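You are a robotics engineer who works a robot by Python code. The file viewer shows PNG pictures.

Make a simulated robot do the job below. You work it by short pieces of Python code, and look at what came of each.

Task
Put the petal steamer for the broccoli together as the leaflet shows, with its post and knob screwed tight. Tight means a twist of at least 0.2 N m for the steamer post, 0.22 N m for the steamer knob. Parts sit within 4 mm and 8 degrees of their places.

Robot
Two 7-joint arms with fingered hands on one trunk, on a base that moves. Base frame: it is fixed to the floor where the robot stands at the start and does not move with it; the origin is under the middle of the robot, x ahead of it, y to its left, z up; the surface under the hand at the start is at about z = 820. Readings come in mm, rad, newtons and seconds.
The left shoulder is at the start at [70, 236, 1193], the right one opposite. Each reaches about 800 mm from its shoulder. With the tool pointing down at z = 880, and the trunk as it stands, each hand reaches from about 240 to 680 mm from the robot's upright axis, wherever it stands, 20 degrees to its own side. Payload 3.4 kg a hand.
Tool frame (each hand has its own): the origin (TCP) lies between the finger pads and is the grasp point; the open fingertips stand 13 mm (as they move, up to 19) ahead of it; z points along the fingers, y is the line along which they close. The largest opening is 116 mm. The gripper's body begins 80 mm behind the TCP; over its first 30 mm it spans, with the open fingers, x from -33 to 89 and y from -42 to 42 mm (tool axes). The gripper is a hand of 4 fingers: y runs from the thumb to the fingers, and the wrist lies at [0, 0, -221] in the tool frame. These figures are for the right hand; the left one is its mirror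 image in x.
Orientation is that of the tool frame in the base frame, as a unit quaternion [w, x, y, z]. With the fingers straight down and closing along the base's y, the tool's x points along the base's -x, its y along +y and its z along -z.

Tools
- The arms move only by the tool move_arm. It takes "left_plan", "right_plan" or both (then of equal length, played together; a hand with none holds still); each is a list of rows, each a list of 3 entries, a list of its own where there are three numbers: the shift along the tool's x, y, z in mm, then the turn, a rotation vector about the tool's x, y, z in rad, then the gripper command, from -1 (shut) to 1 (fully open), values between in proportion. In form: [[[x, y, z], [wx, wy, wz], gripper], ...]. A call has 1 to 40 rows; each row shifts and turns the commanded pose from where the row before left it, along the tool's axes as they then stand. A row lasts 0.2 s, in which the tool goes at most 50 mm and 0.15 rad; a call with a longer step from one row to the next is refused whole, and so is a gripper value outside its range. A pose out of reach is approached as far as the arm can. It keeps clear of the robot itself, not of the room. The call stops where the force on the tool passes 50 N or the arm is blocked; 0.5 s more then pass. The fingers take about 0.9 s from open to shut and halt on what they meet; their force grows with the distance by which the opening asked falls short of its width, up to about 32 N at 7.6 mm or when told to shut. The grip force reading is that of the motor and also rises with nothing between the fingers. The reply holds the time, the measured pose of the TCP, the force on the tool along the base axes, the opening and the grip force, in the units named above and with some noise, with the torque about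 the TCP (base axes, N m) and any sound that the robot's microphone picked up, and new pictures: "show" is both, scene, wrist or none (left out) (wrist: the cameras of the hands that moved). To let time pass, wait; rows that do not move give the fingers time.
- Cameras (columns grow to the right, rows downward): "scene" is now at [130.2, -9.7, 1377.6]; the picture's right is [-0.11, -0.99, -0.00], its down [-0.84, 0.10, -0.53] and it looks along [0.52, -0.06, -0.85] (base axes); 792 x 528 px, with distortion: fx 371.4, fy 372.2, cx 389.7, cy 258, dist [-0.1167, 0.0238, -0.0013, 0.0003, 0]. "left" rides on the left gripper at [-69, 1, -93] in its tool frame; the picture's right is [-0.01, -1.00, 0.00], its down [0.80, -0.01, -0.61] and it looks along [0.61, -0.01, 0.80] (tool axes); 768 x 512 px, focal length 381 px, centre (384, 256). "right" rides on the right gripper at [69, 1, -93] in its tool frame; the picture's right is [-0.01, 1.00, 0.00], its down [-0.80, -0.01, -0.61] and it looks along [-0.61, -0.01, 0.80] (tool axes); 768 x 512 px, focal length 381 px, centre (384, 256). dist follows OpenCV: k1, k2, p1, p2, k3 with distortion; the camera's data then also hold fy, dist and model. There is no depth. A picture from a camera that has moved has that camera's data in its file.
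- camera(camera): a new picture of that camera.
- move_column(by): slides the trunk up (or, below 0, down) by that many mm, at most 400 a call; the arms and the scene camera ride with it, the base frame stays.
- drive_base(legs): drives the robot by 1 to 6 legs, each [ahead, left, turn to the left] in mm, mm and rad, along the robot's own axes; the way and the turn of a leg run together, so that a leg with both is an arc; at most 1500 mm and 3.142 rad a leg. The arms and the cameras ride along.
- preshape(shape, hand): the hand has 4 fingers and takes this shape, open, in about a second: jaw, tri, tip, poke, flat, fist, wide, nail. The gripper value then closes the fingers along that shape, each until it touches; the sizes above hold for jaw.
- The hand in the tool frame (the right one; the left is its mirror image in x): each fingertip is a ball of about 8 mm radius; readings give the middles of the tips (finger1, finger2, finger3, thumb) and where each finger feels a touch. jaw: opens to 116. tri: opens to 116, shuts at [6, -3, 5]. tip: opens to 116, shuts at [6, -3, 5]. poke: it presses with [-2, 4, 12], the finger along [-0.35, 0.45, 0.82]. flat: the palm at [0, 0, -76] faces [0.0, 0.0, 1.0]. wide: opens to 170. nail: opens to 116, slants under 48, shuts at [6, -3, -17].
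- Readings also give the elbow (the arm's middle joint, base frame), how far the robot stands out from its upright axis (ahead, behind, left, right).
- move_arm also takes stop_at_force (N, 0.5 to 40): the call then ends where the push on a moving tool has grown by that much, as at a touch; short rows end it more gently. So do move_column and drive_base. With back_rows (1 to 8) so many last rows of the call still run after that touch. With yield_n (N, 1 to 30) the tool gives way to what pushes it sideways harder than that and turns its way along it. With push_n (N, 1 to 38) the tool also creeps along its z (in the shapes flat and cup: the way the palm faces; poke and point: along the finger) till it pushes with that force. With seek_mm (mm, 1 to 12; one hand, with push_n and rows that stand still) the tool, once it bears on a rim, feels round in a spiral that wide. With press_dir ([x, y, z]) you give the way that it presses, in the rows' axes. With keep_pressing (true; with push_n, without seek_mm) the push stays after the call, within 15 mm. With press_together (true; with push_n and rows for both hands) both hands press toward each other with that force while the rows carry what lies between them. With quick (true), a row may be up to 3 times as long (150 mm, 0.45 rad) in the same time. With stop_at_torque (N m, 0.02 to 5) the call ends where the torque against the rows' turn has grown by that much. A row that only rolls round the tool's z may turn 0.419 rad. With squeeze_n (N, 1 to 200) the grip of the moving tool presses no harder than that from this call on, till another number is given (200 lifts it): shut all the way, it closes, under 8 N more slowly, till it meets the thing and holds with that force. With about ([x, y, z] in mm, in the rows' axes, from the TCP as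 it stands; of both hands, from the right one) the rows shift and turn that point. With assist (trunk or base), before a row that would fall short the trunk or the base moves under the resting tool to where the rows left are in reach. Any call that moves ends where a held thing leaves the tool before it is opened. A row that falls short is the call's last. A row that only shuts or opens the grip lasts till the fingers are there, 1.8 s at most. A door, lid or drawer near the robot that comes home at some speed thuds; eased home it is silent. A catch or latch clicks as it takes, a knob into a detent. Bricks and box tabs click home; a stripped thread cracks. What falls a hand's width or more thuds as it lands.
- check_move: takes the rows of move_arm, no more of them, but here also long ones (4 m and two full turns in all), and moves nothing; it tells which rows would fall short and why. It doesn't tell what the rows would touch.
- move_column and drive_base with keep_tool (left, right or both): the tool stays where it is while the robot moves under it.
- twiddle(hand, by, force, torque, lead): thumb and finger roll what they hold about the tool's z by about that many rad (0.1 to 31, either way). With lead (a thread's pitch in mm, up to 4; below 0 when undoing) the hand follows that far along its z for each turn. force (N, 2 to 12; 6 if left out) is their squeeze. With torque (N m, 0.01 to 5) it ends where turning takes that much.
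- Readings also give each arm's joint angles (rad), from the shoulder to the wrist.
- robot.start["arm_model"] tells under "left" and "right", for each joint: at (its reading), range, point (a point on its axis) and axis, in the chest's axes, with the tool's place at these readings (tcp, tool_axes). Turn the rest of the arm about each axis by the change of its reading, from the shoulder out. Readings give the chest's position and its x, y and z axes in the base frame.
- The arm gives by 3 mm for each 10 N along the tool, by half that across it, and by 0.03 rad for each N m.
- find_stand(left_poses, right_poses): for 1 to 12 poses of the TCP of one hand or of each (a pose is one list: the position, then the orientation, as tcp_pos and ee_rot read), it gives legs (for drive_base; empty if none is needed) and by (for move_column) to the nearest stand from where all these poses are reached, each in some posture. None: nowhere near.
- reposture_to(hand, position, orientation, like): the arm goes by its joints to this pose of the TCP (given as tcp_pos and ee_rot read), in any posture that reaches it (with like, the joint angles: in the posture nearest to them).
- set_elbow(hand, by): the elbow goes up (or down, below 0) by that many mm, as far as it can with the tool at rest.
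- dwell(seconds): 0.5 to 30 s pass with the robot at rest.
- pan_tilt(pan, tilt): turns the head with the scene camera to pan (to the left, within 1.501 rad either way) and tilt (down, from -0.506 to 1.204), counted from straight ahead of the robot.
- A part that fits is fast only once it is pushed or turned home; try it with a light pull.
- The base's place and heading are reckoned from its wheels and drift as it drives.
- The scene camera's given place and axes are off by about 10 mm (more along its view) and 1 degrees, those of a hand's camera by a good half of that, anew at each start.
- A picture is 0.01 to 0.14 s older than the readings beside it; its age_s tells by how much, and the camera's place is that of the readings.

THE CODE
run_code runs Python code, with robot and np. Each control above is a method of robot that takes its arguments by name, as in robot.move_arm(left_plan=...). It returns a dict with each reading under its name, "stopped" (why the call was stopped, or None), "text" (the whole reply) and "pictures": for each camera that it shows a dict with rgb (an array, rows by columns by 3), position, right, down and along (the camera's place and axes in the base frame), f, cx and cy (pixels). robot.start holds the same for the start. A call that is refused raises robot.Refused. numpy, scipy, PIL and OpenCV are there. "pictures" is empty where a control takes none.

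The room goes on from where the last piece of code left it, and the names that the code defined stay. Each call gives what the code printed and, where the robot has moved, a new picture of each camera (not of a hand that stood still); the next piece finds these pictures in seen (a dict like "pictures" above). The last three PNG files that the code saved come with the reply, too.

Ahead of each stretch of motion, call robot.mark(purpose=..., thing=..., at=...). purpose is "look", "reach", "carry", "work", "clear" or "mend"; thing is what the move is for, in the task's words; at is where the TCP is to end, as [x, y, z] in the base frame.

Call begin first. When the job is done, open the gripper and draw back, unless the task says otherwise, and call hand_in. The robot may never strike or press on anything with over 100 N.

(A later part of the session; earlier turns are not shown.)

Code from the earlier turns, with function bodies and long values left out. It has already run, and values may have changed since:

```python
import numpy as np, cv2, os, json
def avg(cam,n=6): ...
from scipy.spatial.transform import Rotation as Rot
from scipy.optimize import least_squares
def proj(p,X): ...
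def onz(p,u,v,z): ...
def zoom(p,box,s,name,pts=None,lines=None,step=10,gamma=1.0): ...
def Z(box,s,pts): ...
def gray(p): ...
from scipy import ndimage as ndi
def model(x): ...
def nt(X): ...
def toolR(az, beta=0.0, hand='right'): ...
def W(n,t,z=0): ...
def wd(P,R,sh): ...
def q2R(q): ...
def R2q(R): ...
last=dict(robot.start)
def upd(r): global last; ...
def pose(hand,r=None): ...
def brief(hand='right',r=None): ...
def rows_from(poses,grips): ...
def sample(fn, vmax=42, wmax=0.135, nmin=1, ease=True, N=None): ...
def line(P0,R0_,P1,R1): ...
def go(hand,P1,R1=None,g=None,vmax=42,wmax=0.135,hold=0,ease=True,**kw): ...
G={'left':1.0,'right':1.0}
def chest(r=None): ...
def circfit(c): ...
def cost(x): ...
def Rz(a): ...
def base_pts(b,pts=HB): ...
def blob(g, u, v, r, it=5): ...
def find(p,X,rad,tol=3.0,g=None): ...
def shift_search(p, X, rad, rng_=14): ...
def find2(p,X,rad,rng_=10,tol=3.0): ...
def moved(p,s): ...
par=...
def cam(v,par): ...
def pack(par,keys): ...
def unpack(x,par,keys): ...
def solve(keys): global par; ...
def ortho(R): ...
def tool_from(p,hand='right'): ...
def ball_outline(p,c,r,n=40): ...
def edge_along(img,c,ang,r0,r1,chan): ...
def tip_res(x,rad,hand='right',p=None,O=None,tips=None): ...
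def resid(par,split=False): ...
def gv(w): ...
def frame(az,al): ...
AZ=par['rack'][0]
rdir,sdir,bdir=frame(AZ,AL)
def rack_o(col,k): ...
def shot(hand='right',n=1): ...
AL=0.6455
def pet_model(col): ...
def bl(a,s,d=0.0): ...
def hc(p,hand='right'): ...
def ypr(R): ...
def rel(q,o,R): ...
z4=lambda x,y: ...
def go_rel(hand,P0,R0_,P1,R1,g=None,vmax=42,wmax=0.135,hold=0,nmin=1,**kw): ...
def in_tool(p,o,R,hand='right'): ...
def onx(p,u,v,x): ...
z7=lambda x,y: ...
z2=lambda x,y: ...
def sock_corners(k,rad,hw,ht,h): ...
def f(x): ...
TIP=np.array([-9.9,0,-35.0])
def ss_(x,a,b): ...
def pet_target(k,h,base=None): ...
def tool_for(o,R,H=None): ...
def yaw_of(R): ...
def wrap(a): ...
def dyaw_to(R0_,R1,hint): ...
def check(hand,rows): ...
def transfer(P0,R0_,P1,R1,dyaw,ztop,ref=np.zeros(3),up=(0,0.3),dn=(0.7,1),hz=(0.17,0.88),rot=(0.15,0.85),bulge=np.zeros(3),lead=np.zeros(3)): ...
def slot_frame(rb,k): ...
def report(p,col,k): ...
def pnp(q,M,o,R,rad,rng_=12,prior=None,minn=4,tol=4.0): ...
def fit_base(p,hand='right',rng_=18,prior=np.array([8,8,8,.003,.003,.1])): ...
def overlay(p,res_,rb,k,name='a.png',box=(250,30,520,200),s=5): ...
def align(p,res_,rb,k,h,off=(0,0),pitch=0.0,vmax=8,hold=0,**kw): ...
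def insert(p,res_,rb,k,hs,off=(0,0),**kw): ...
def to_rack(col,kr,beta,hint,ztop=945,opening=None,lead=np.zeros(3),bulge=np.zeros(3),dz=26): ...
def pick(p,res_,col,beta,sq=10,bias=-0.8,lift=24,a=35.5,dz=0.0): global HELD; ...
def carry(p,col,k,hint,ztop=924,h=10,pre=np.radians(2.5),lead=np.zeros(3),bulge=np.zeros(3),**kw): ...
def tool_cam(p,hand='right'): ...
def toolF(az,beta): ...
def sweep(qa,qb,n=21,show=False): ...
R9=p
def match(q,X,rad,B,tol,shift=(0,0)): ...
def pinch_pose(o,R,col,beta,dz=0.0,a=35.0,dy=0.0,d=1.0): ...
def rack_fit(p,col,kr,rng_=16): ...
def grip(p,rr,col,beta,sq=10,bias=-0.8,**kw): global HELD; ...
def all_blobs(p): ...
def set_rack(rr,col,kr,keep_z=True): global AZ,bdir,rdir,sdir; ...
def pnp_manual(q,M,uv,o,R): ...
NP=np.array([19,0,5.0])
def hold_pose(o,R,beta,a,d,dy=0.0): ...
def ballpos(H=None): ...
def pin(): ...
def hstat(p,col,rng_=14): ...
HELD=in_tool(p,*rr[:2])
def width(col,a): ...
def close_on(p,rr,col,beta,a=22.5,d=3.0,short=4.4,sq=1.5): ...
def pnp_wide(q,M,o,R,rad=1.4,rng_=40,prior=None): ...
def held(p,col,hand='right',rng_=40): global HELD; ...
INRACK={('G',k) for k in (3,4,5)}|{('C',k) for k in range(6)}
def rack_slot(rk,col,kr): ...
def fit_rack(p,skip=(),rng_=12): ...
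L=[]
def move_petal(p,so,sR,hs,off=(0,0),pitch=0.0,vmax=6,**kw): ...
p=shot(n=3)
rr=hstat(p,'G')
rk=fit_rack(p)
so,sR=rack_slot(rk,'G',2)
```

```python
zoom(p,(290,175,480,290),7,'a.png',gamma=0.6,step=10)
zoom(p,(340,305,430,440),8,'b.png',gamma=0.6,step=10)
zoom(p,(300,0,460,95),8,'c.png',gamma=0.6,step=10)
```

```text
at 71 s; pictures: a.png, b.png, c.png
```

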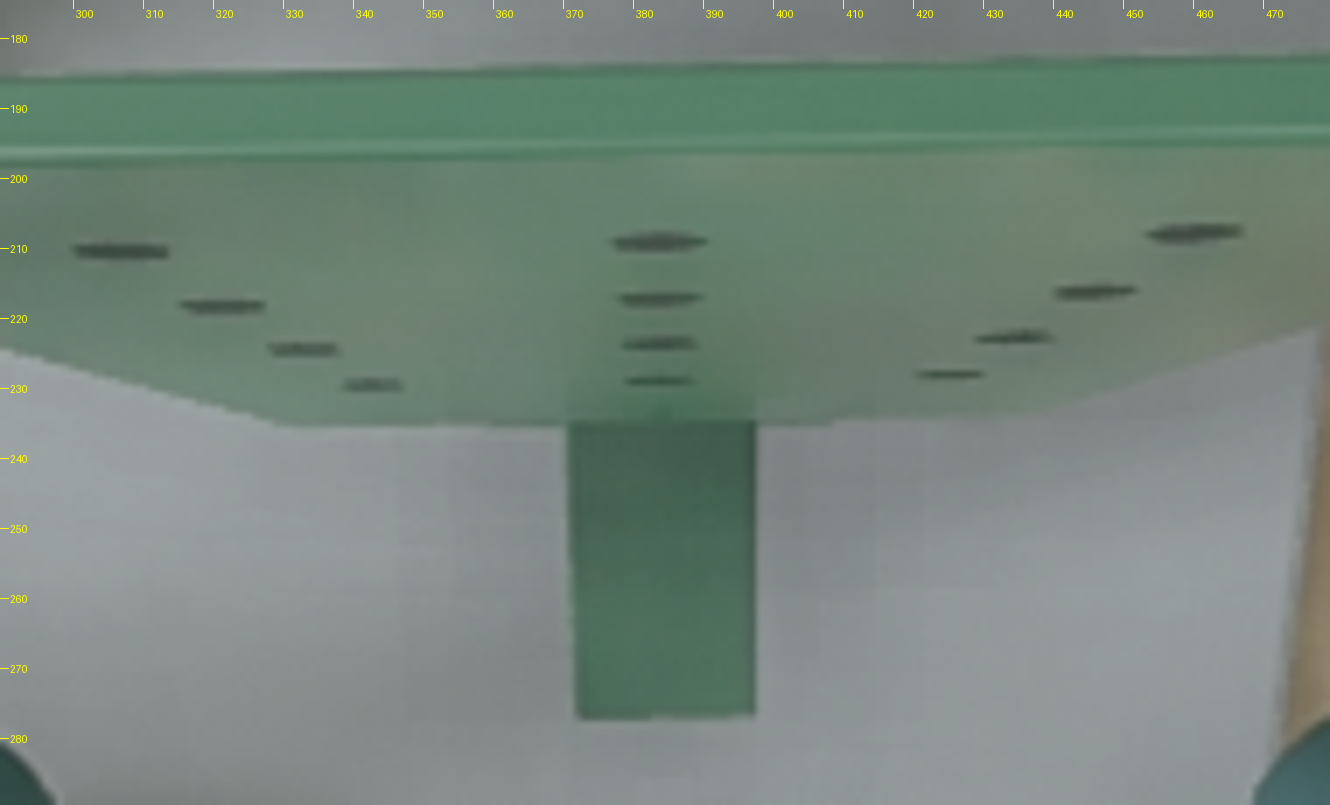

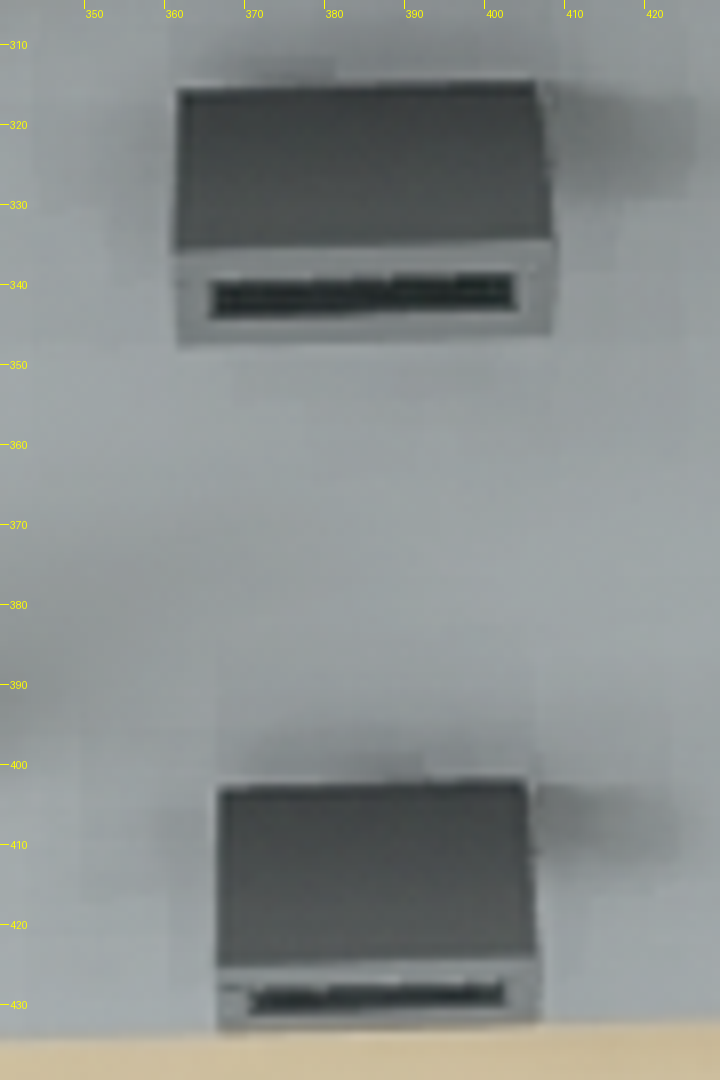

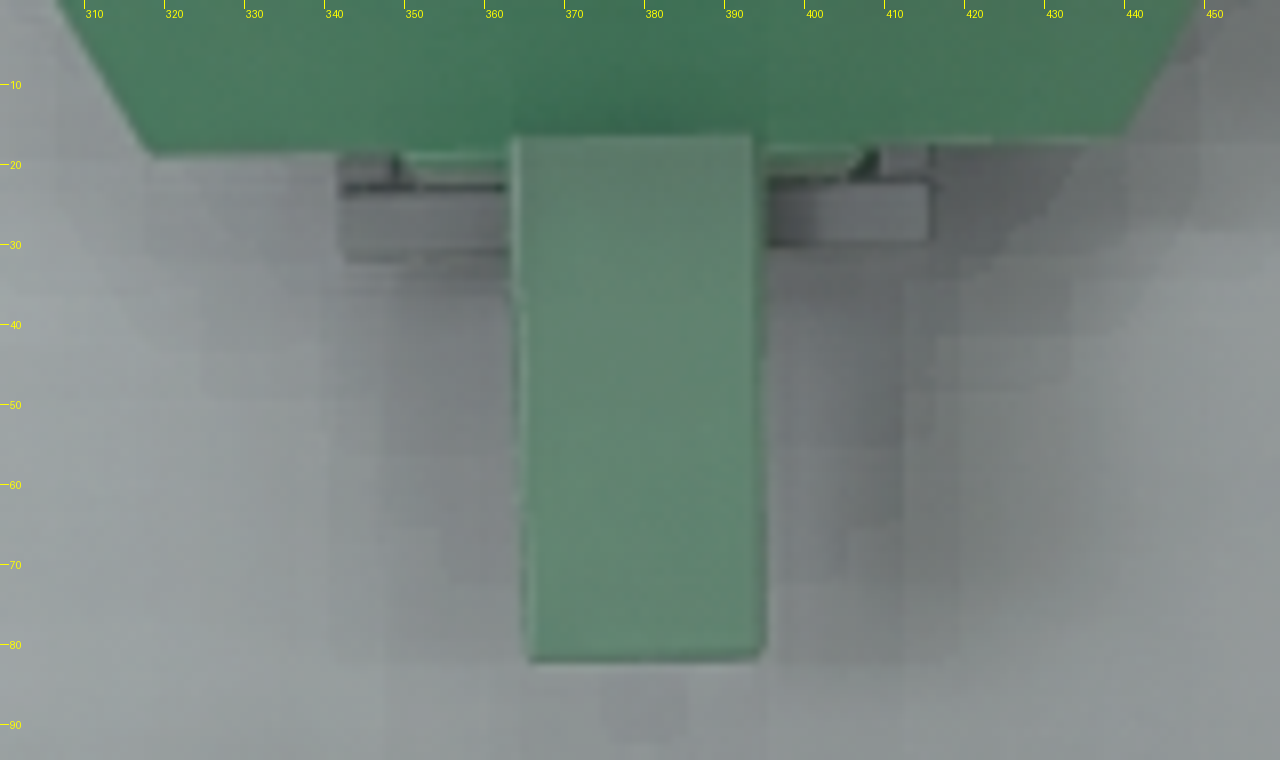

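```python
def ecent(g,u,v,ru,rv):
    for _ in range(4):
        ys,xs=np.mgrid[int(v-rv-2):int(v+rv+3),int(u-ru-3):int(u+ru+4)]; w=g[ys,xs]; e=np.hypot((xs-u)/ru,(ys-v)/rv)
        bg=np.median(w[(e>1)&(e<1.4)]); Wt=np.clip(bg-w,0,None)*(e<=1); Wt=np.clip(Wt-0.15*Wt.max(),0,None)
        u=(Wt*xs).sum()/Wt.sum(); v=(Wt*ys).sum()/Wt.sum()
    return u,v
q=hc(p); g=gray(p)
uv=Z((290,175),7,[(949,374),(659,381),(373,385),(1014,338),(659,344),(303,349),(1095,292),(659,299),(221,306),(1194,233),(659,242),(121,251)])
uv=np.array([ecent(g,u,v,8.5,2.6) for u,v in uv]); Pt,Rt=tool_from(p)
rr=pnp_manual(q,pet_model('G'),uv,Pt+Rt@HELD[0],Rt@HELD[1]); HELD=in_tool(p,*rr[:2]); print(ypr(rr[1]),rr[3],ballpos())
st=par['rack'][15]; S_=lambda kr,r_,s_:[(kr-2)*st-9.9+r_,s_,-17]
Ms=np.array([S_(1,1.5,9.4),S_(1,1.5,-9.4),S_(1,-1.5,9.4),S_(1,-1.5,-9.4),S_(1,3.9,11.9),S_(1,3.9,-11.9),S_(0,1.5,9.4),S_(0,1.5,-9.4),S_(0,-1.5,9.4),S_(0,-1.5,-9.4),S_(0,3.9,11.9),S_(0,3.9,-11.9),S_(3,-3.9,11.9),S_(3,-3.9,-11.9),S_(3,-1.5,9.4),S_(3,-1.5,-9.4)])
us=np.array(Z((340,305),8,[(211,281),(514,273),(211,320),(515,310),(173,251),(553,238),(249,989),(503,983),(249,1015),(504,1007),(217,968),(538,956)])+Z((300,0),8,[(341,254),(932,241),(395,190),(878,180)]))
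def pnp_prior(q,M,uv,o,R,prior,sig=0.25):
    f=lambda x:np.r_[(proj(q,o+x[:3]+M@(Rot.from_rotvec(x[3:]).as_matrix()@R).T)-uv).ravel()/sig,x/prior]
    s=least_squares(f,np.zeros(6),x_scale=[1,1,1,.02,.02,.02]); return o+s.x[:3],Rot.from_rotvec(s.x[3:]).as_matrix()@R,len(M),np.std(s.fun[:-6])*sig
rk=pnp_prior(q,Ms,us,rack_o('G',2),Rz(AZ),np.array([3,3,3,.003,.003,.01])); print(rk[0]-rack_o('G',2),ypr(rk[1]),rk[3])
so,sR=rack_slot(rk,'G',2); print('tip-slot',sR.T@(rr[0]+rr[1]@TIP-so),ypr(sR.T@rr[1]))
```

```text
[25.24 -3.66 -0.87] 0.10480406987525552 [21.3  1.4  6. ]
[ 1.03 -0.89  0.98] [25.16 -0.2   0.08] 0.3565310404606927
tip-slot [ 3.18 -0.49  0.08] [ 0.08 -3.46 -0.95]
at 71 s; pictures: none, as the robot has not moved
```

```python
r=move_petal(p,so,sR,[1.0,-1,-3,-6,-9],off=(-0.5,0),pitch=np.radians(-1),stop_at_force=3); brief()
p=shot(n=3)
def held_graze(p,col):
    global HELD
    q=hc(p); g=gray(p); Pt,Rt=tool_from(p); o,R=Pt+Rt@HELD[0],Rt@HELD[1]; M=pet_model(col); c=o+R@bl(22,0,0)
    gs=ndi.gaussian_filter(g,(0.7,2.0)); bgm=ndi.grey_closing(gs,size=(7,1)); D=(bgm-gs)/(bgm+5); best=(-1,)
    for dp in np.arange(-10,10.1,0.5):
        Rd=Rot.from_rotvec(R[:,1]*np.radians(dp)).as_matrix()
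        for da in np.arange(-4,4.1,1):
            X=c+Rd@(o-c)+(M+bl(da,0))@(Rd@R).T; uv=proj(q,X)
            for dv in np.arange(-16,16.1,1):
                for du in (-4,0,4):
                    s=np.minimum(ndi.map_coordinates(D,[uv[:,1]+dv,uv[:,0]+du],order=1),0.2).sum()
                    if s>best[0]: best=(s,uv+[du,dv])
    uv=np.array([ecent(g,u,v,8.5,2.8) for u,v in best[1]]); rr=pnp_manual(q,M,uv,o,R); HELD=in_tool(p,*rr[:2]); return rr
rr=held_graze(p,'G'); print(ypr(rr[1]),rr[3],ballpos(),'tip-slot',sR.T@(rr[0]+rr[1]@TIP-so))
```

```text
t 72.8 stop None P [631.5, -338.3, 886.4] F [0.6, -0.3, 0.7] T [-0.01, -0.02, 0.03] open 54.6 gf 1.9
   q [0.918, 1.381, -1.407, 2.131, -2.012, 1.173, -0.787] chest [168.6, -189.9, 1260.3] ['right_touch: [[19.0, 31.8, -0.5], -, -, [18.8, -31.2, -1.1]]']
[25.29 -3.22  0.06] 0.12042012684961814 [21.1  1.6  5.8] tip-slot [ -1.41   1.75 -10.29]
at 73 s; pictures: scene, right
```

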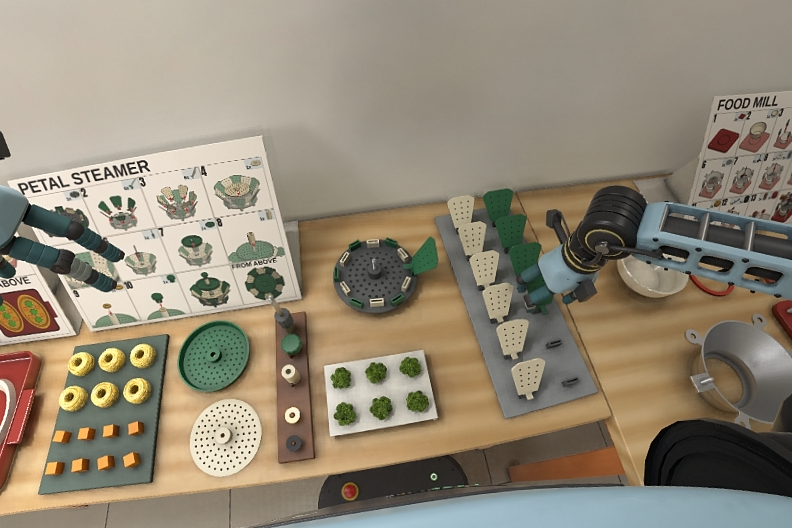

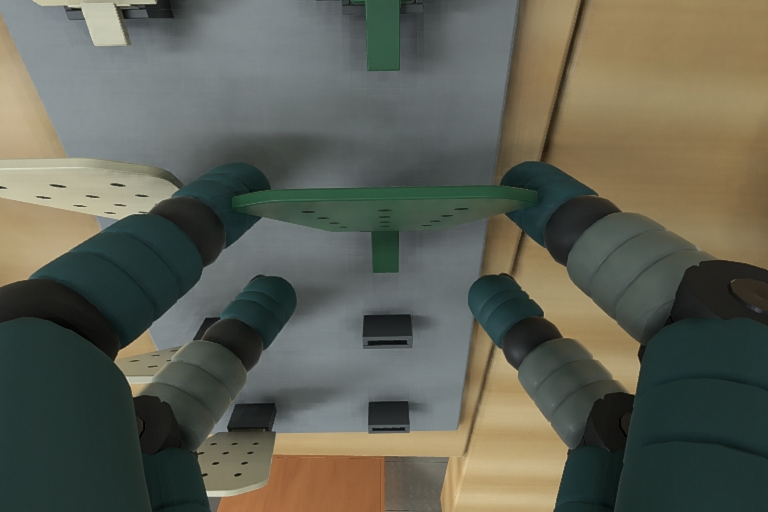

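```python
P0,R0_=tool_from(p); d_=1.6*rdir+np.array([0,0,-7.3])
r=go_rel('right',P0,R0_,P0+d_,R0_,vmax=3.5,stop_at_force=3); brief()
G['right']=gv(61.5); r=upd(robot.move_arm(right_plan=[[[0,0,0],[0,0,0],G['right']]]*2)); brief()
p=shot(n=3); rr=held_graze(p,'G'); print(ypr(rr[1]),rr[3],ballpos(),'tip-slot',sR.T@(rr[0]+rr[1]@TIP-so))
```

```text
t 74.3 stop None P [634.2, -338.0, 879.4] F [-0.4, 0.2, -0.2] T [-0.02, -0.01, 0.03] open 54.6 gf 0.9
   q [0.909, 1.365, -1.412, 2.107, -2.021, 1.161, -0.791] chest [168.6, -189.8, 1260.3] ['right_touch: [[18.3, 31.5, -0.1], -, -, [18.6, -30.6, -1.4]]']
t 75.2 stop None P [634.2, -338.1, 879.6] F [0.0, -0.6, 1.1] T [-0.04, 0.03, -0.01] open 61.5 gf 0.1
   q [0.909, 1.365, -1.412, 2.108, -2.021, 1.161, -0.791] chest [168.6, -189.8, 1260.3] []
[25.32 -0.26  0.47] 0.07353730724550757 [24.1  1.4  4. ] tip-slot [ -1.16  -0.44 -19.13]
at 75 s; pictures: scene, right
```

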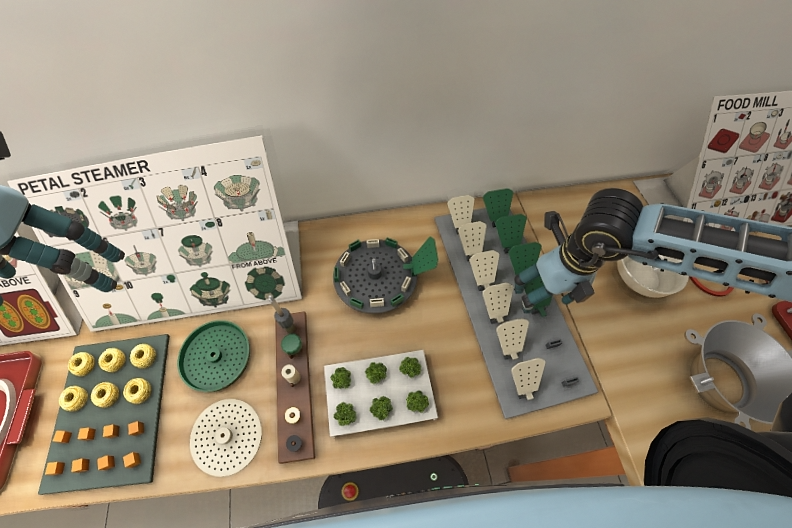

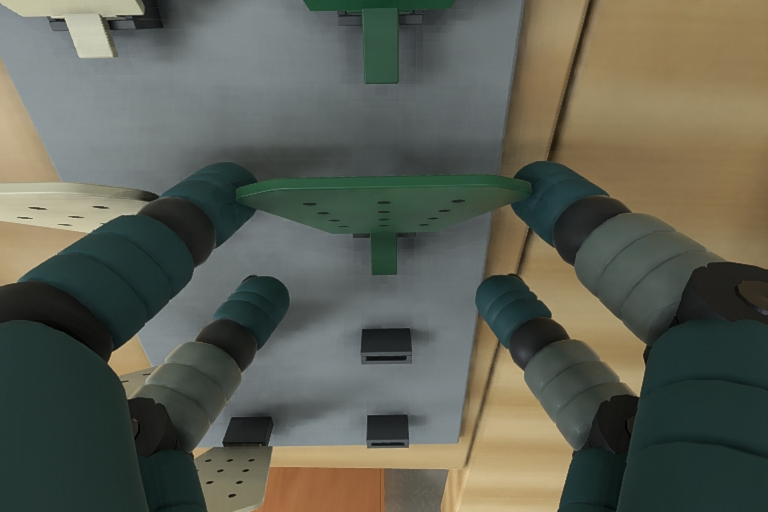

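```python
def four_pose(o,R,beta,af=-4.0,df=4.5,dy=0.0,back=0.0):
    Rt=R@toolF(0.0,beta); return o+R@bl(af,dy,df)-Rt@np.array([-19,0,5.0+back]),Rt
def fingers(H=None):
    H=H or HELD; out=[]
    for c in (19,-19):
        x=H[1].T@(np.array([c,0,5.0])-H[0]); out.append([x[0]*np.sin(AL)+x[2]*np.cos(AL),x[1],x[0]*np.cos(AL)-x[2]*np.sin(AL)])
    return np.round(out,1).tolist()
def hstat(p,col):
    rr=held(p,col); e=np.degrees(Rot.from_matrix(toolF(0,0).T@HELD[1].T).as_rotvec())
    print('petal ypr',ypr(rr[1]),rr[2],round(rr[3],2),'| near,far balls (a,s,d)',fingers(),'| rot',e); return rr
P0,R0_=tool_from(p); P1,R1=four_pose(rr[0],Rz(AZ),0.5,dy=-0.3)
f=line(P0+R0_@NP,R0_,P1+R1@NP,R1)
def fn(s): X,R=f(s); return X-R@NP,R
ps=sample(fn,vmax=8,wmax=0.1); rows=rows_from(ps,[G['right']]*len(ps)); t=check('right',rows); print(len(rows),t[:200])
if 'fall short' not in t:
    robot.mark(purpose="mend",thing="green petal",at=P1.round(1).tolist())
    r=upd(robot.move_arm(right_plan=rows,stop_at_force=4)); brief()
    p=shot(n=2); HELD=in_tool(p,*rr[:2]); rr=hstat(p,'G')
```

```text
6 every row is in reach
right fingertips at the last pose, as now bent (base frame): [[685.0, -361.0, 871.0], [653.0, -372.0, 853.0], [622.0, -305.0, 853.0], [651.0, -289.0, 871.0]]
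t 77.0 stop None P [649.4, -332.3, 866.5] F [-0.3, 0.5, 0.0] T [0.01, 0.01, 0.0] open 62.0 gf 0.0
   q [0.74, 1.48, -1.482, 2.232, -2.662, 0.792, -0.387] chest [168.4, -190.0, 1260.3] []
petal ypr [25.26 -0.49  0.37] 12 0.03 | near,far balls (a,s,d) [[29.2, -0.5, 20.7], [-5.1, -0.3, 4.5]] | rot [-0.43 27.82  0.4 ]
at 77 s; pictures: scene, right
```

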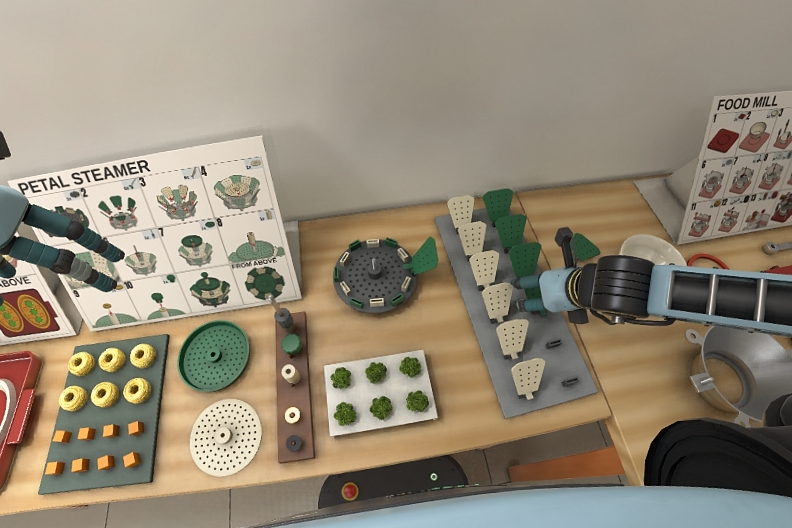

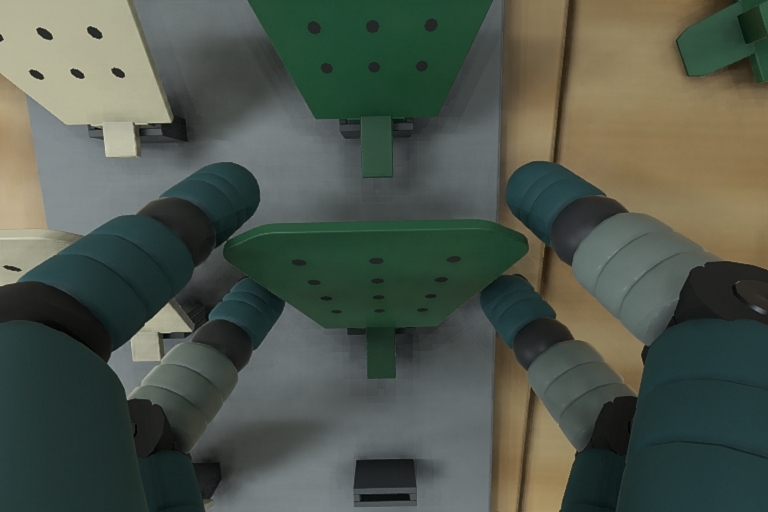

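```python
G['right']=gv(39)
r=upd(robot.move_arm(right_plan=[[[0,0,0],[0,0,0],G['right']]]*2,squeeze_n=4)); brief(); print(r['right_fingertips'])
p=shot(n=2); rr=hstat(p,'G')
```

```text
t 78.2 stop None P [649.7, -332.4, 866.4] F [0.6, -0.2, 0.8] T [0.0, -0.02, -0.02] open 44.8 gf 4.3
   q [0.742, 1.48, -1.482, 2.232, -2.662, 0.794, -0.387] chest [168.6, -190.0, 1260.3] ['right_touch: [[15.3, 32.0, -14.2], [-18.4, 23.4, 2.0], [-18.1, -24.8, 0.0], [14.9, -33.5, -17.4]]']
[[19.2, 30.8, 4.3], [-19.1, 28.9, 4.5], [-19.0, -28.8, 5.1], [17.6, -30.7, 3.8]]
petal ypr [26.77 -2.72  2.22] 12 0.04 | near,far balls (a,s,d) [[28.7, -0.9, 23.2], [-5.1, -0.3, 5.8]] | rot [-2.7  25.61  1.51]
at 78 s; pictures: scene, right
```

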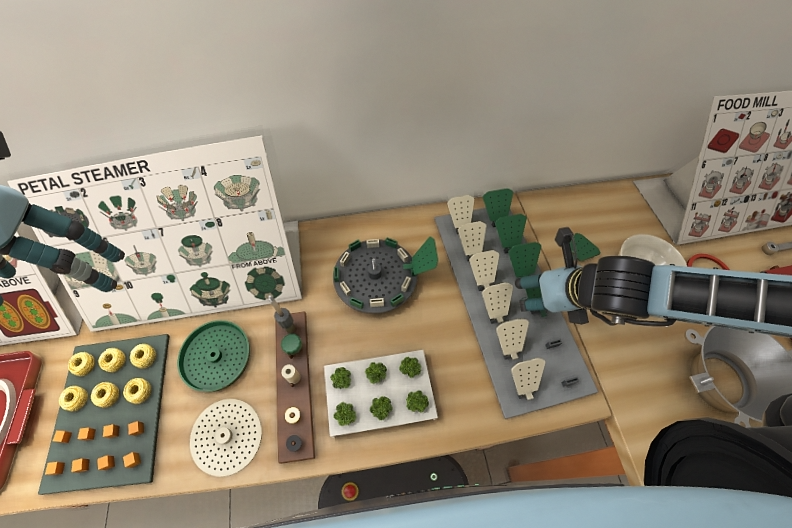

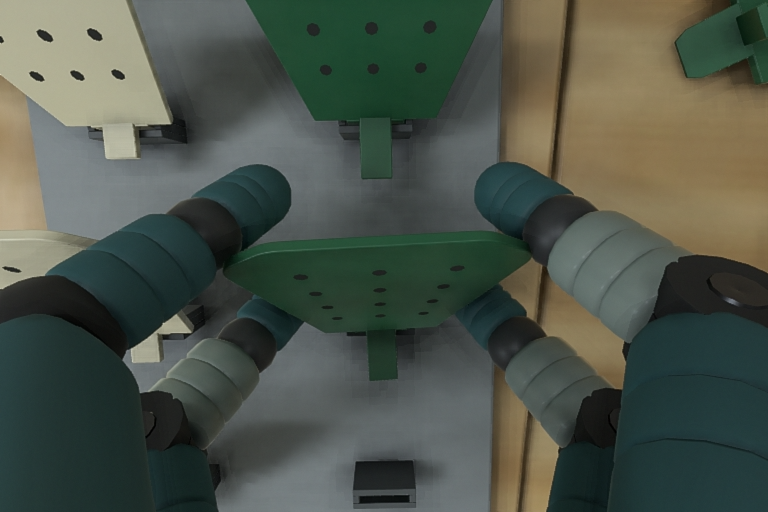

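```python
P0,R0_=tool_from(p); upv=rr[1]@np.array([0,0,1.]); upv=(upv+[0,0,1])/2
robot.mark(purpose="carry",thing="green petal",at=(P0+22*upv).round(1).tolist())
r=go_rel('right',P0,R0_,P0+22*upv,R0_,vmax=7); brief()
p=shot(n=2); rr=hstat(p,'G')
r=upd(robot.dwell(seconds=1.0)); brief(); p=shot(n=2); rr=hstat(p,'G')
```

```text
t 79.6 stop stopped in row 5 (right hand): the held thing left the tool; the commanded pose is now the measured one P [650.3, -334.8, 881.7] F [-0.6, -0.4, -0.8] T [-0.03, 0.02, -0.01] open 38.3 gf 0.1
   q [0.754, 1.513, -1.461, 2.267, -2.618, 0.806, -0.414] chest [168.5, -190.0, 1260.3] []
Traceback (most recent call last):
  File "code70", line 5, in <module>
    p=shot(n=2); rr=hstat(p,'G')
                    ~~~~~^^^^^^^
  File "code68", line 10, in hstat
    rr=held(p,col); e=np.degrees(Rot.from_matrix(toolF(0,0).T@HELD[1].T).as_rotvec())
  File "code59", line 13, in held
    HELD=in_tool(p,*res_[:2],hand); return res_
                    ~~~~^^^^
TypeError: 'NoneType' object is not subscriptable
at 80 s; pictures: scene, right
```

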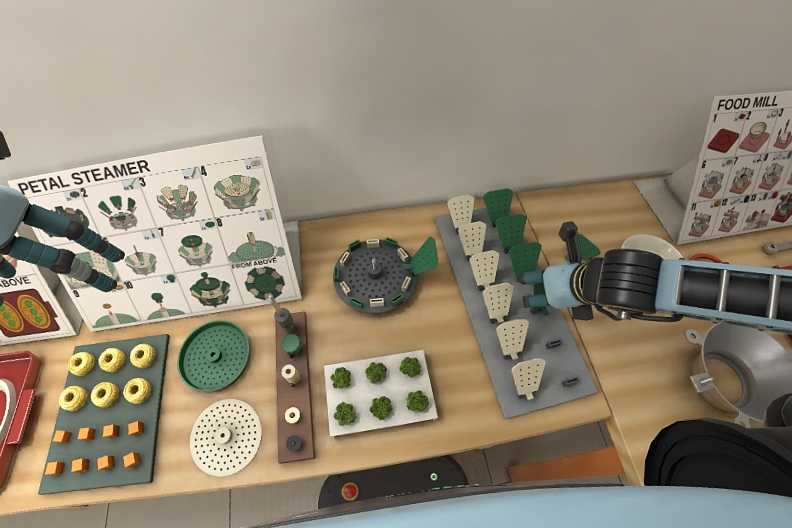

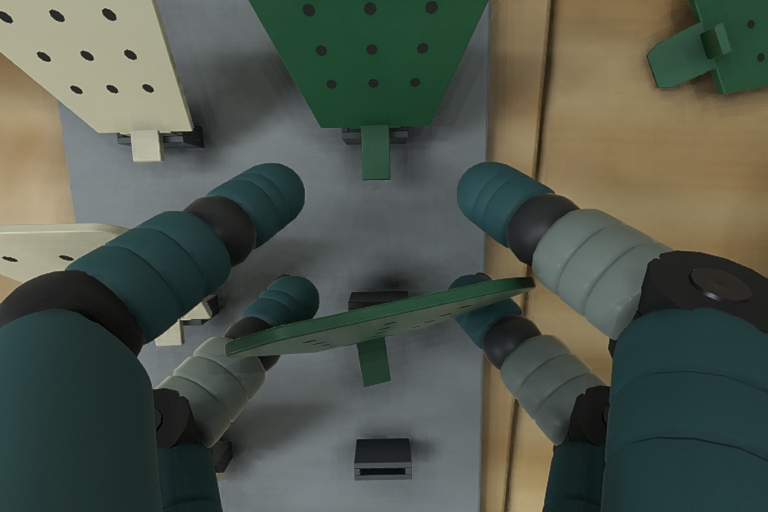

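```python
p=shot(n=4); Sx=avg('scene',4); print(last['right_fingertips'],last.get('right_touch'))
zoom(p,(215,260,545,400),4.2,'a.png',gamma=0.55,step=20)
zoom(Sx,(500,240,600,340),9,'b.png',gamma=0.6,step=20)
```

```text
[[19.2, 26.7, 3.9], [-18.6, 27.5, 5.1], [-18.9, -27.7, 4.5], [17.9, -26.5, 5.2]] [[15.3, 32.0, -14.2], [-18.4, 23.4, 2.0], [-18.1, -24.8, 0.0], [14.9, -33.5, -17.4]]
at 80 s; pictures: a.png, b.png
```

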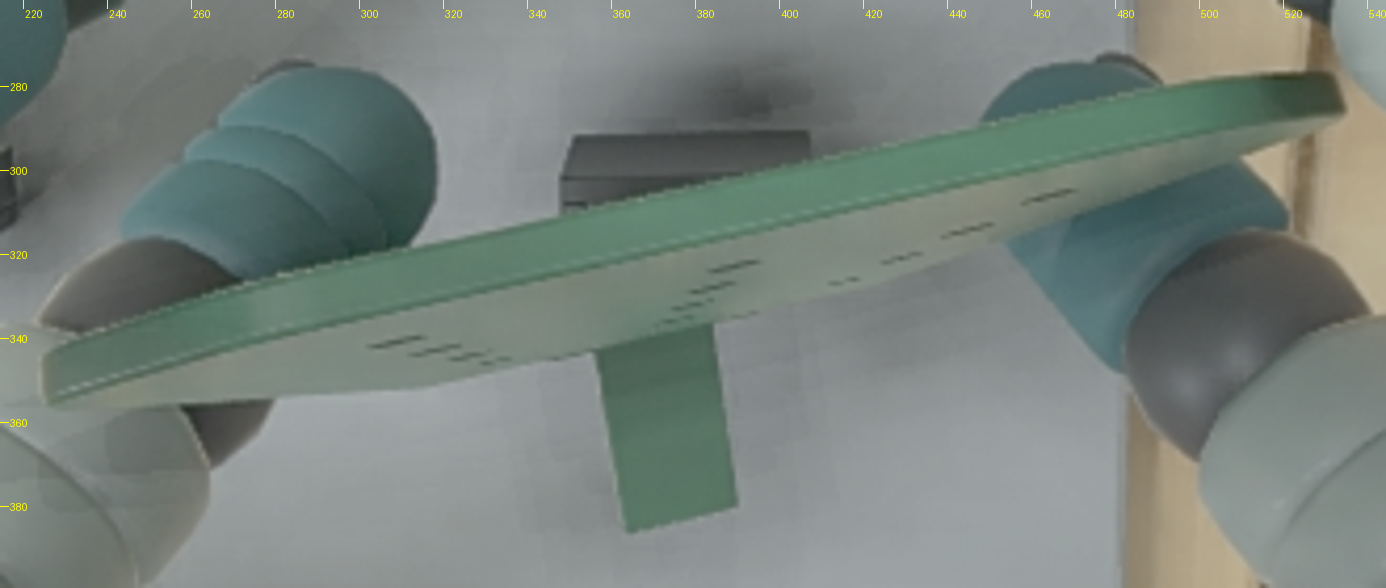

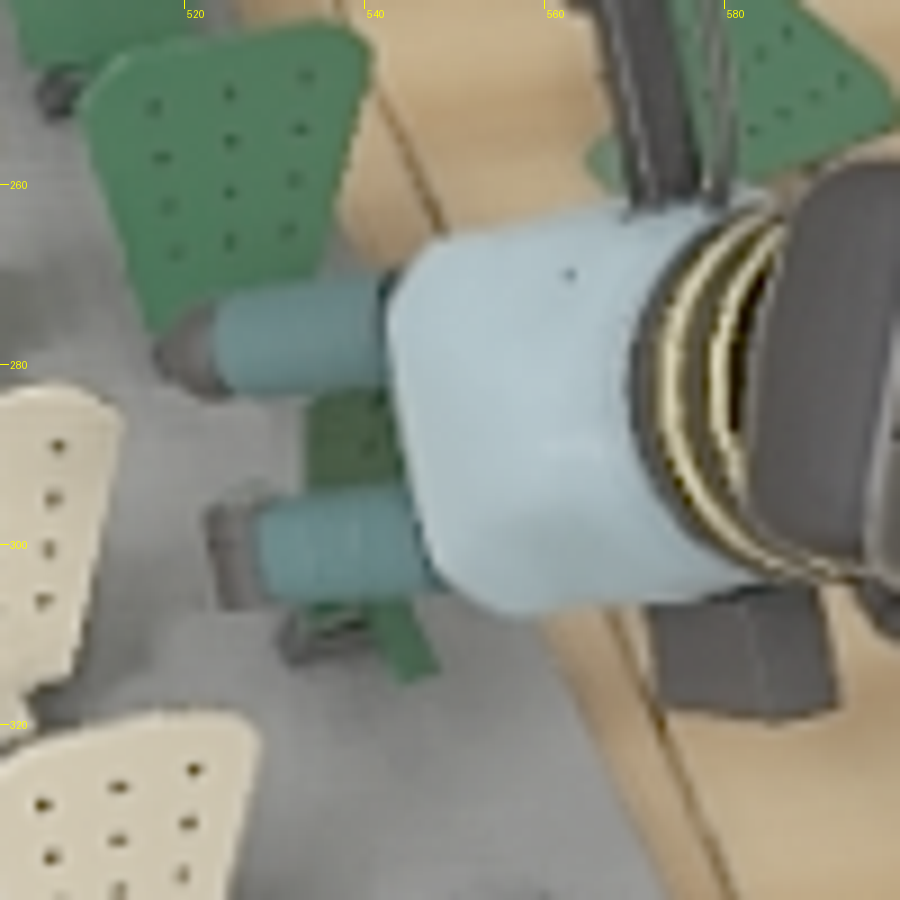

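```python
q=hc(p); M=pet_model('G')
uv=np.array(Z((215,260),4.2,[(843,281),(668,321),(497,360),(902,258),(688,306),(470,356),(968,231),(709,288),(437,350),(1049,196),(735,266),(396,342),(738,506),(626,534)]))
Mx=np.r_[M,[[-28.1,-4.8,-13.5],[-28.1,4.8,-13.5]]]
Pt,Rt=tool_from(p); rr=pnp_manual(q,Mx,uv,rack_o('G',2)+[0,0,15],Rz(AZ)@Rot.from_rotvec([0,-.25,0]).as_matrix()); HELD=in_tool(p,*rr[:2]); print(rr[3],fingers())
rk=fit_rack(p); so,sR=rack_slot(rk,'G',2); print(rk[2:],'tip-slot',sR.T@(rr[0]+rr[1]@TIP-so),ypr(sR.T@rr[1]))
print('COM rel slot',sR.T@(rr[0]+rr[1]@np.array([7.2,0,9])-so))
tips=np.array(last['right_fingertips']); print(last['text'].count('touch'))
for i,t in enumerate(tips):
    for nm,X in (('tip',t),('dip',t+[0,np.sign(t[1])*7,-17]),('pip',t+[0,np.sign(t[1])*20,-42])):
        x=HELD[1].T@(X-HELD[0]); print(i,nm,np.round([x[0]*np.sin(AL)+x[2]*np.cos(AL),x[1],x[0]*np.cos(AL)-x[2]*np.sin(AL)],1))
```

```text
0.4459230193210226 [[26.1, -5.6, 32.7], [-4.4, -4.4, 10.1]]
(19, np.float64(0.08623668948027599)) tip-slot [-0.18  7.8  -1.93] [  5.33 -12.32  11.87]
COM rel slot [ 8.15 -0.51 43.78]
0
0 tip [ 30.2 -31.2  26.2]
0 dip [ 40.9 -33.8  11.6]
0 pip [ 57.1 -40.3 -10.6]
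1 tip [ -0.8 -31.1   4.5]
1 dip [ 10.  -33.7 -10.2]
1 pip [ 26.1 -40.2 -32.3]
2 tip [-7.4 22.5 15.8]
2 dip [ 1.7 33.5  4.1]
2 pip [ 14.7  52.2 -12.5]
3 tip [21.9 20.1 37.9]
3 dip [31.  31.  26.3]
3 pip [44.  49.7  9.7]
at 80 s; pictures: none, as the robot has not moved
```

```python
uv=np.array(Z((215,260),4.2,[(843,281),(668,321),(497,360),(902,258),(688,306),(470,356),(968,231),(709,288),(437,350),(1049,196),(735,266),(396,342),(738,506),(626,534),(714,323),(595,349),(47,403),(1347,112),(42,364),(1334,72)]))
Mx=np.r_[M,[[-28.1,-4.8,-13.5],[-28.1,4.8,-13.5],[-10.1,-4.8,-13.5],[-10.1,4.8,-13.5]],[bl(38,32.2),bl(38,-32.2),bl(38.5,32,2.4),bl(38.5,-32,2.4)]]
rr=pnp_manual(q,Mx,uv,rr[0],rr[1]); HELD=in_tool(p,*rr[:2]); print(rr[3],fingers(),'tip-slot',sR.T@(rr[0]+rr[1]@TIP-so),ypr(sR.T@rr[1]))
print((proj(q,rr[0]+Mx@rr[1].T)-uv).round(1).tolist())
# fallen petal from R9
q9=hc(R9); uv9=np.array(Z((570,0),6.5,[(610,414),(574,246),(538,72),(742,372),(705,185),(874,330),(836,123),(1005,289),(967,61)]))
best=None
for idx in ([0,1,2,3,4,6,7,9,10],[2,1,0,5,4,8,7,11,10]):
    c=onz(q9,*uv9[1],828); d=onz(q9,*uv9[8],828)-c; R=Rz(np.arctan2(d[1],d[0]))@Rot.from_rotvec([0,1.05,0]).as_matrix()
    r_=pnp_manual(q9,M[idx],uv9,c,R)
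    if best is None or r_[3]<best[3]: best=r_
FALLEN=best; print('fallen',best[0],nt(best[0]),ypr(best[1]),best[3])
qf_=rel(q9,best[0],best[1])
for xx in (-11,-10.4): print([onx(qf_,*a,xx) for a in Z((570,0),6.5,[(80,375),(122,542),(122,327),(188,545),(325,233),(384,464)])])
```

```text
0.6648219101752247 [[26.4, -5.7, 32.6], [-4.1, -4.4, 10.1]] tip-slot [-0.24  7.82 -2.19] [  5.54 -12.36  11.88]
[[0.8, -0.0], [1.3, 0.0], [-0.7, 0.7], [-0.5, -0.1], [0.3, 0.1], [-0.4, 0.3], [-0.7, -0.4], [-0.1, 0.0], [-0.0, 0.1], [-0.8, -0.5], [-0.5, -0.2], [0.1, -0.0], [-0.4, -0.7], [0.1, -0.7], [-0.5, 0.4], [0.2, 0.7], [0.3, 1.9], [0.7, 1.0], [0.2, -2.1], [0.4, -0.5]]
fallen [ 779.64 -426.82  828.43] [ 551.88 -696.73  828.43] [-40.66  59.84  -0.29] 0.035652603390722314
[array([-11.  ,   6.72, -32.46]), array([-11.  ,  -6.7 , -32.65]), array([-11.  ,   8.75, -28.91]), array([-11.  ,  -8.93, -28.33]), array([-11.  ,   8.79, -14.91]), array([-11.  ,  -8.85, -14.66])]
[array([-10.4 ,   6.71, -32.5 ]), array([-10.4 ,  -6.75, -32.69]), array([-10.4 ,   8.74, -28.94]), array([-10.4 ,  -8.98, -28.36]), array([-10.4 ,   8.78, -14.9 ]), array([-10.4 ,  -8.9 , -14.65])]
at 80 s; pictures: none, as the robot has not moved
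```

```python
TIP=np.array([-9.9,0,-35.0])
def roll_about(p,c,rv,shift,n=4,**kw):
    P0,R0_=tool_from(p)
    def fn(s):
        D=Rot.from_rotvec(rv*s).as_matrix(); return c+D@(P0-c)+shift*s,D@R0_
    ps=[fn(s) for s in np.linspace(0,1,n+1)]
    return upd(robot.move_arm(right_plan=rows_from(ps,[G['right']]*n),**kw))
cV=rr[0]+rr[1]@bl(2,0,1.2); print(sR.T@(cV-so))
robot.mark(purpose="mend",thing="green petal",at=(pose('right')[0]-[0,0,12]).round(1).tolist())
r=roll_about(p,cV,sR@np.radians([-8,0,-2]),sR@np.array([0,-1.5,-1.0]),n=5); brief()
p=shot(n=3); zoom(p,(215,250,545,400),4.2,'a.png',gamma=0.55,step=20)
```

```text
[ 4.72  0.88 34.68]
t 81.2 stop None P [649.2, -333.8, 879.1] F [0.0, -0.2, -0.4] T [-0.03, 0.01, 0.0] open 38.1 gf 0.0
   q [0.745, 1.429, -1.463, 2.293, -2.738, 1.033, -0.342] chest [168.4, -189.9, 1260.3] []
at 81 s; pictures: scene, right, a.png
```

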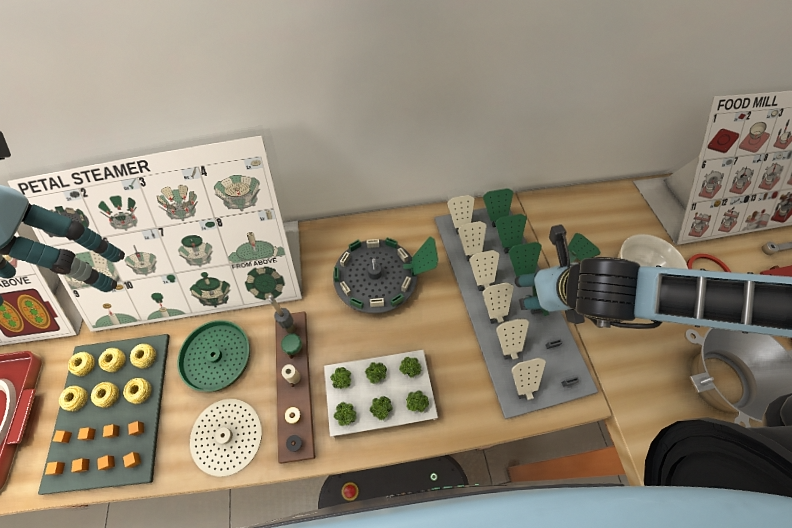

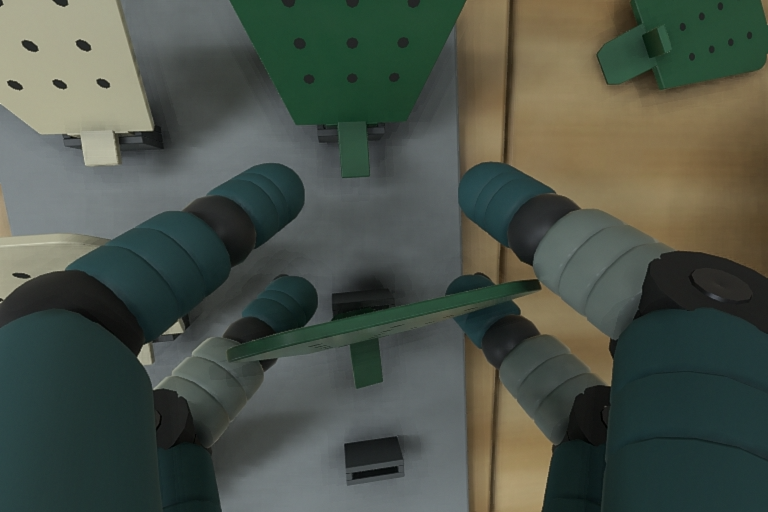

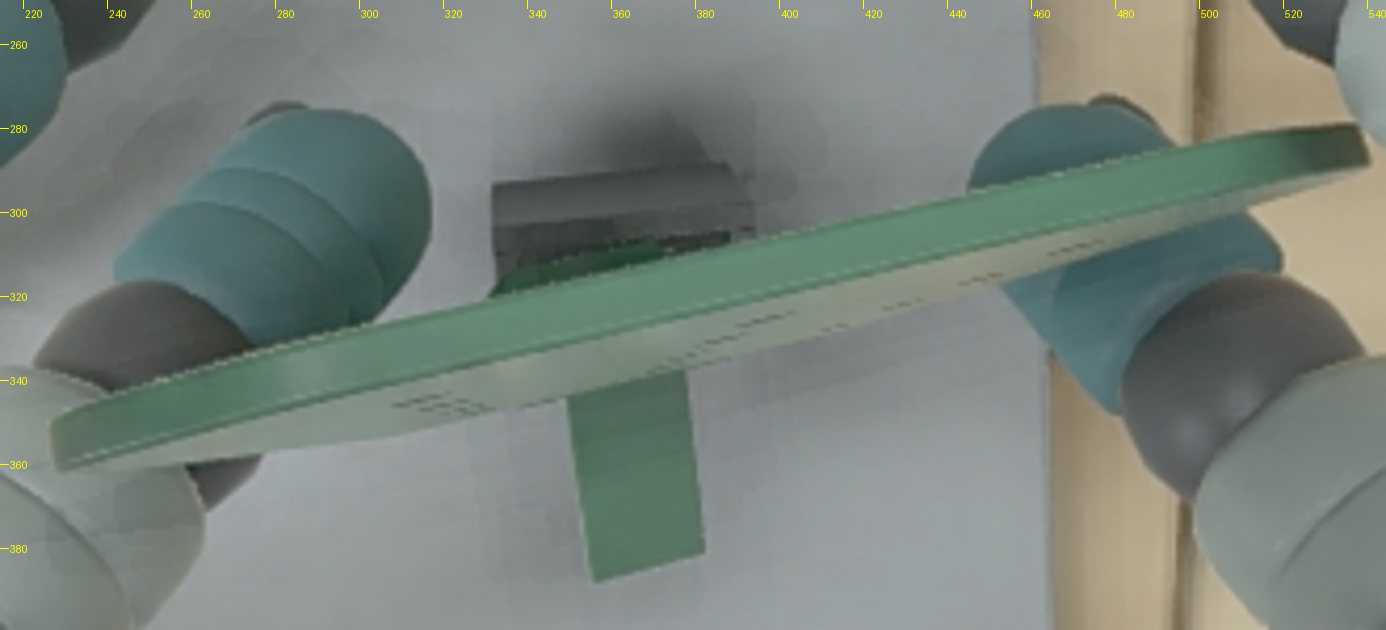

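```python
q=hc(p)
uv=np.array(Z((215,250),4.2,[(902,305),(709,345),(460,407),(981,278),(728,333),(441,406),(1074,248),(766,320),(420,402),(706,552),(594,583),(686,371),(567,397),(60,470),(1368,162),(52,424),(1358,125),(655,243)]))
Mx=np.r_[M[3:],[[-28.1,-4.8,-13.5],[-28.1,4.8,-13.5],[-10.1,-4.8,-13.5],[-10.1,4.8,-13.5]],[bl(38,32.2),bl(38,-32.2),bl(38.5,32,2.4),bl(38.5,-32,2.4)],[[-9.3,-6.7,-32.6]]]
Pt,Rt=tool_from(p); rr=pnp_manual(q,Mx,uv,Pt+Rt@HELD[0],Rt@HELD[1]); HELD=in_tool(p,*rr[:2])
rk=fit_rack(p); so,sR=rack_slot(rk,'G',2); T2=np.array([-10.3,0,-32.6])
print(rr[3],fingers(),'real tip-slot',sR.T@(rr[0]+rr[1]@T2-so),ypr(sR.T@rr[1]),rk[2:])
```

```text
1.2296807193974653 [[24.1, -5.6, 33.4], [-6.0, -5.9, 10.2]] real tip-slot [-1.09  4.47 -0.1 ] [  3.23 -12.61   7.41] (12, np.float64(0.08603809539728342))
at 81 s; pictures: none, as the robot has not moved
```

```python
cV=rr[0]+rr[1]@bl(2,0,1.2)
r=roll_about(p,cV,sR@np.radians([-7,2,-3]),sR@np.array([2.0,-1.0,-2.0]),n=5); brief()
p=shot(n=3); zoom(p,(215,230,545,400),4.2,'a.png',gamma=0.55,step=20)
```

```text
t 82.7 stop None P [653.2, -335.6, 877.8] F [0.3, 0.7, -0.1] T [0.01, 0.01, 0.01] open 38.1 gf 0.1
   q [0.756, 1.323, -1.459, 2.267, -2.756, 1.246, -0.339] chest [168.5, -189.6, 1260.3] []
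at 83 s; pictures: scene, right, a.png
```

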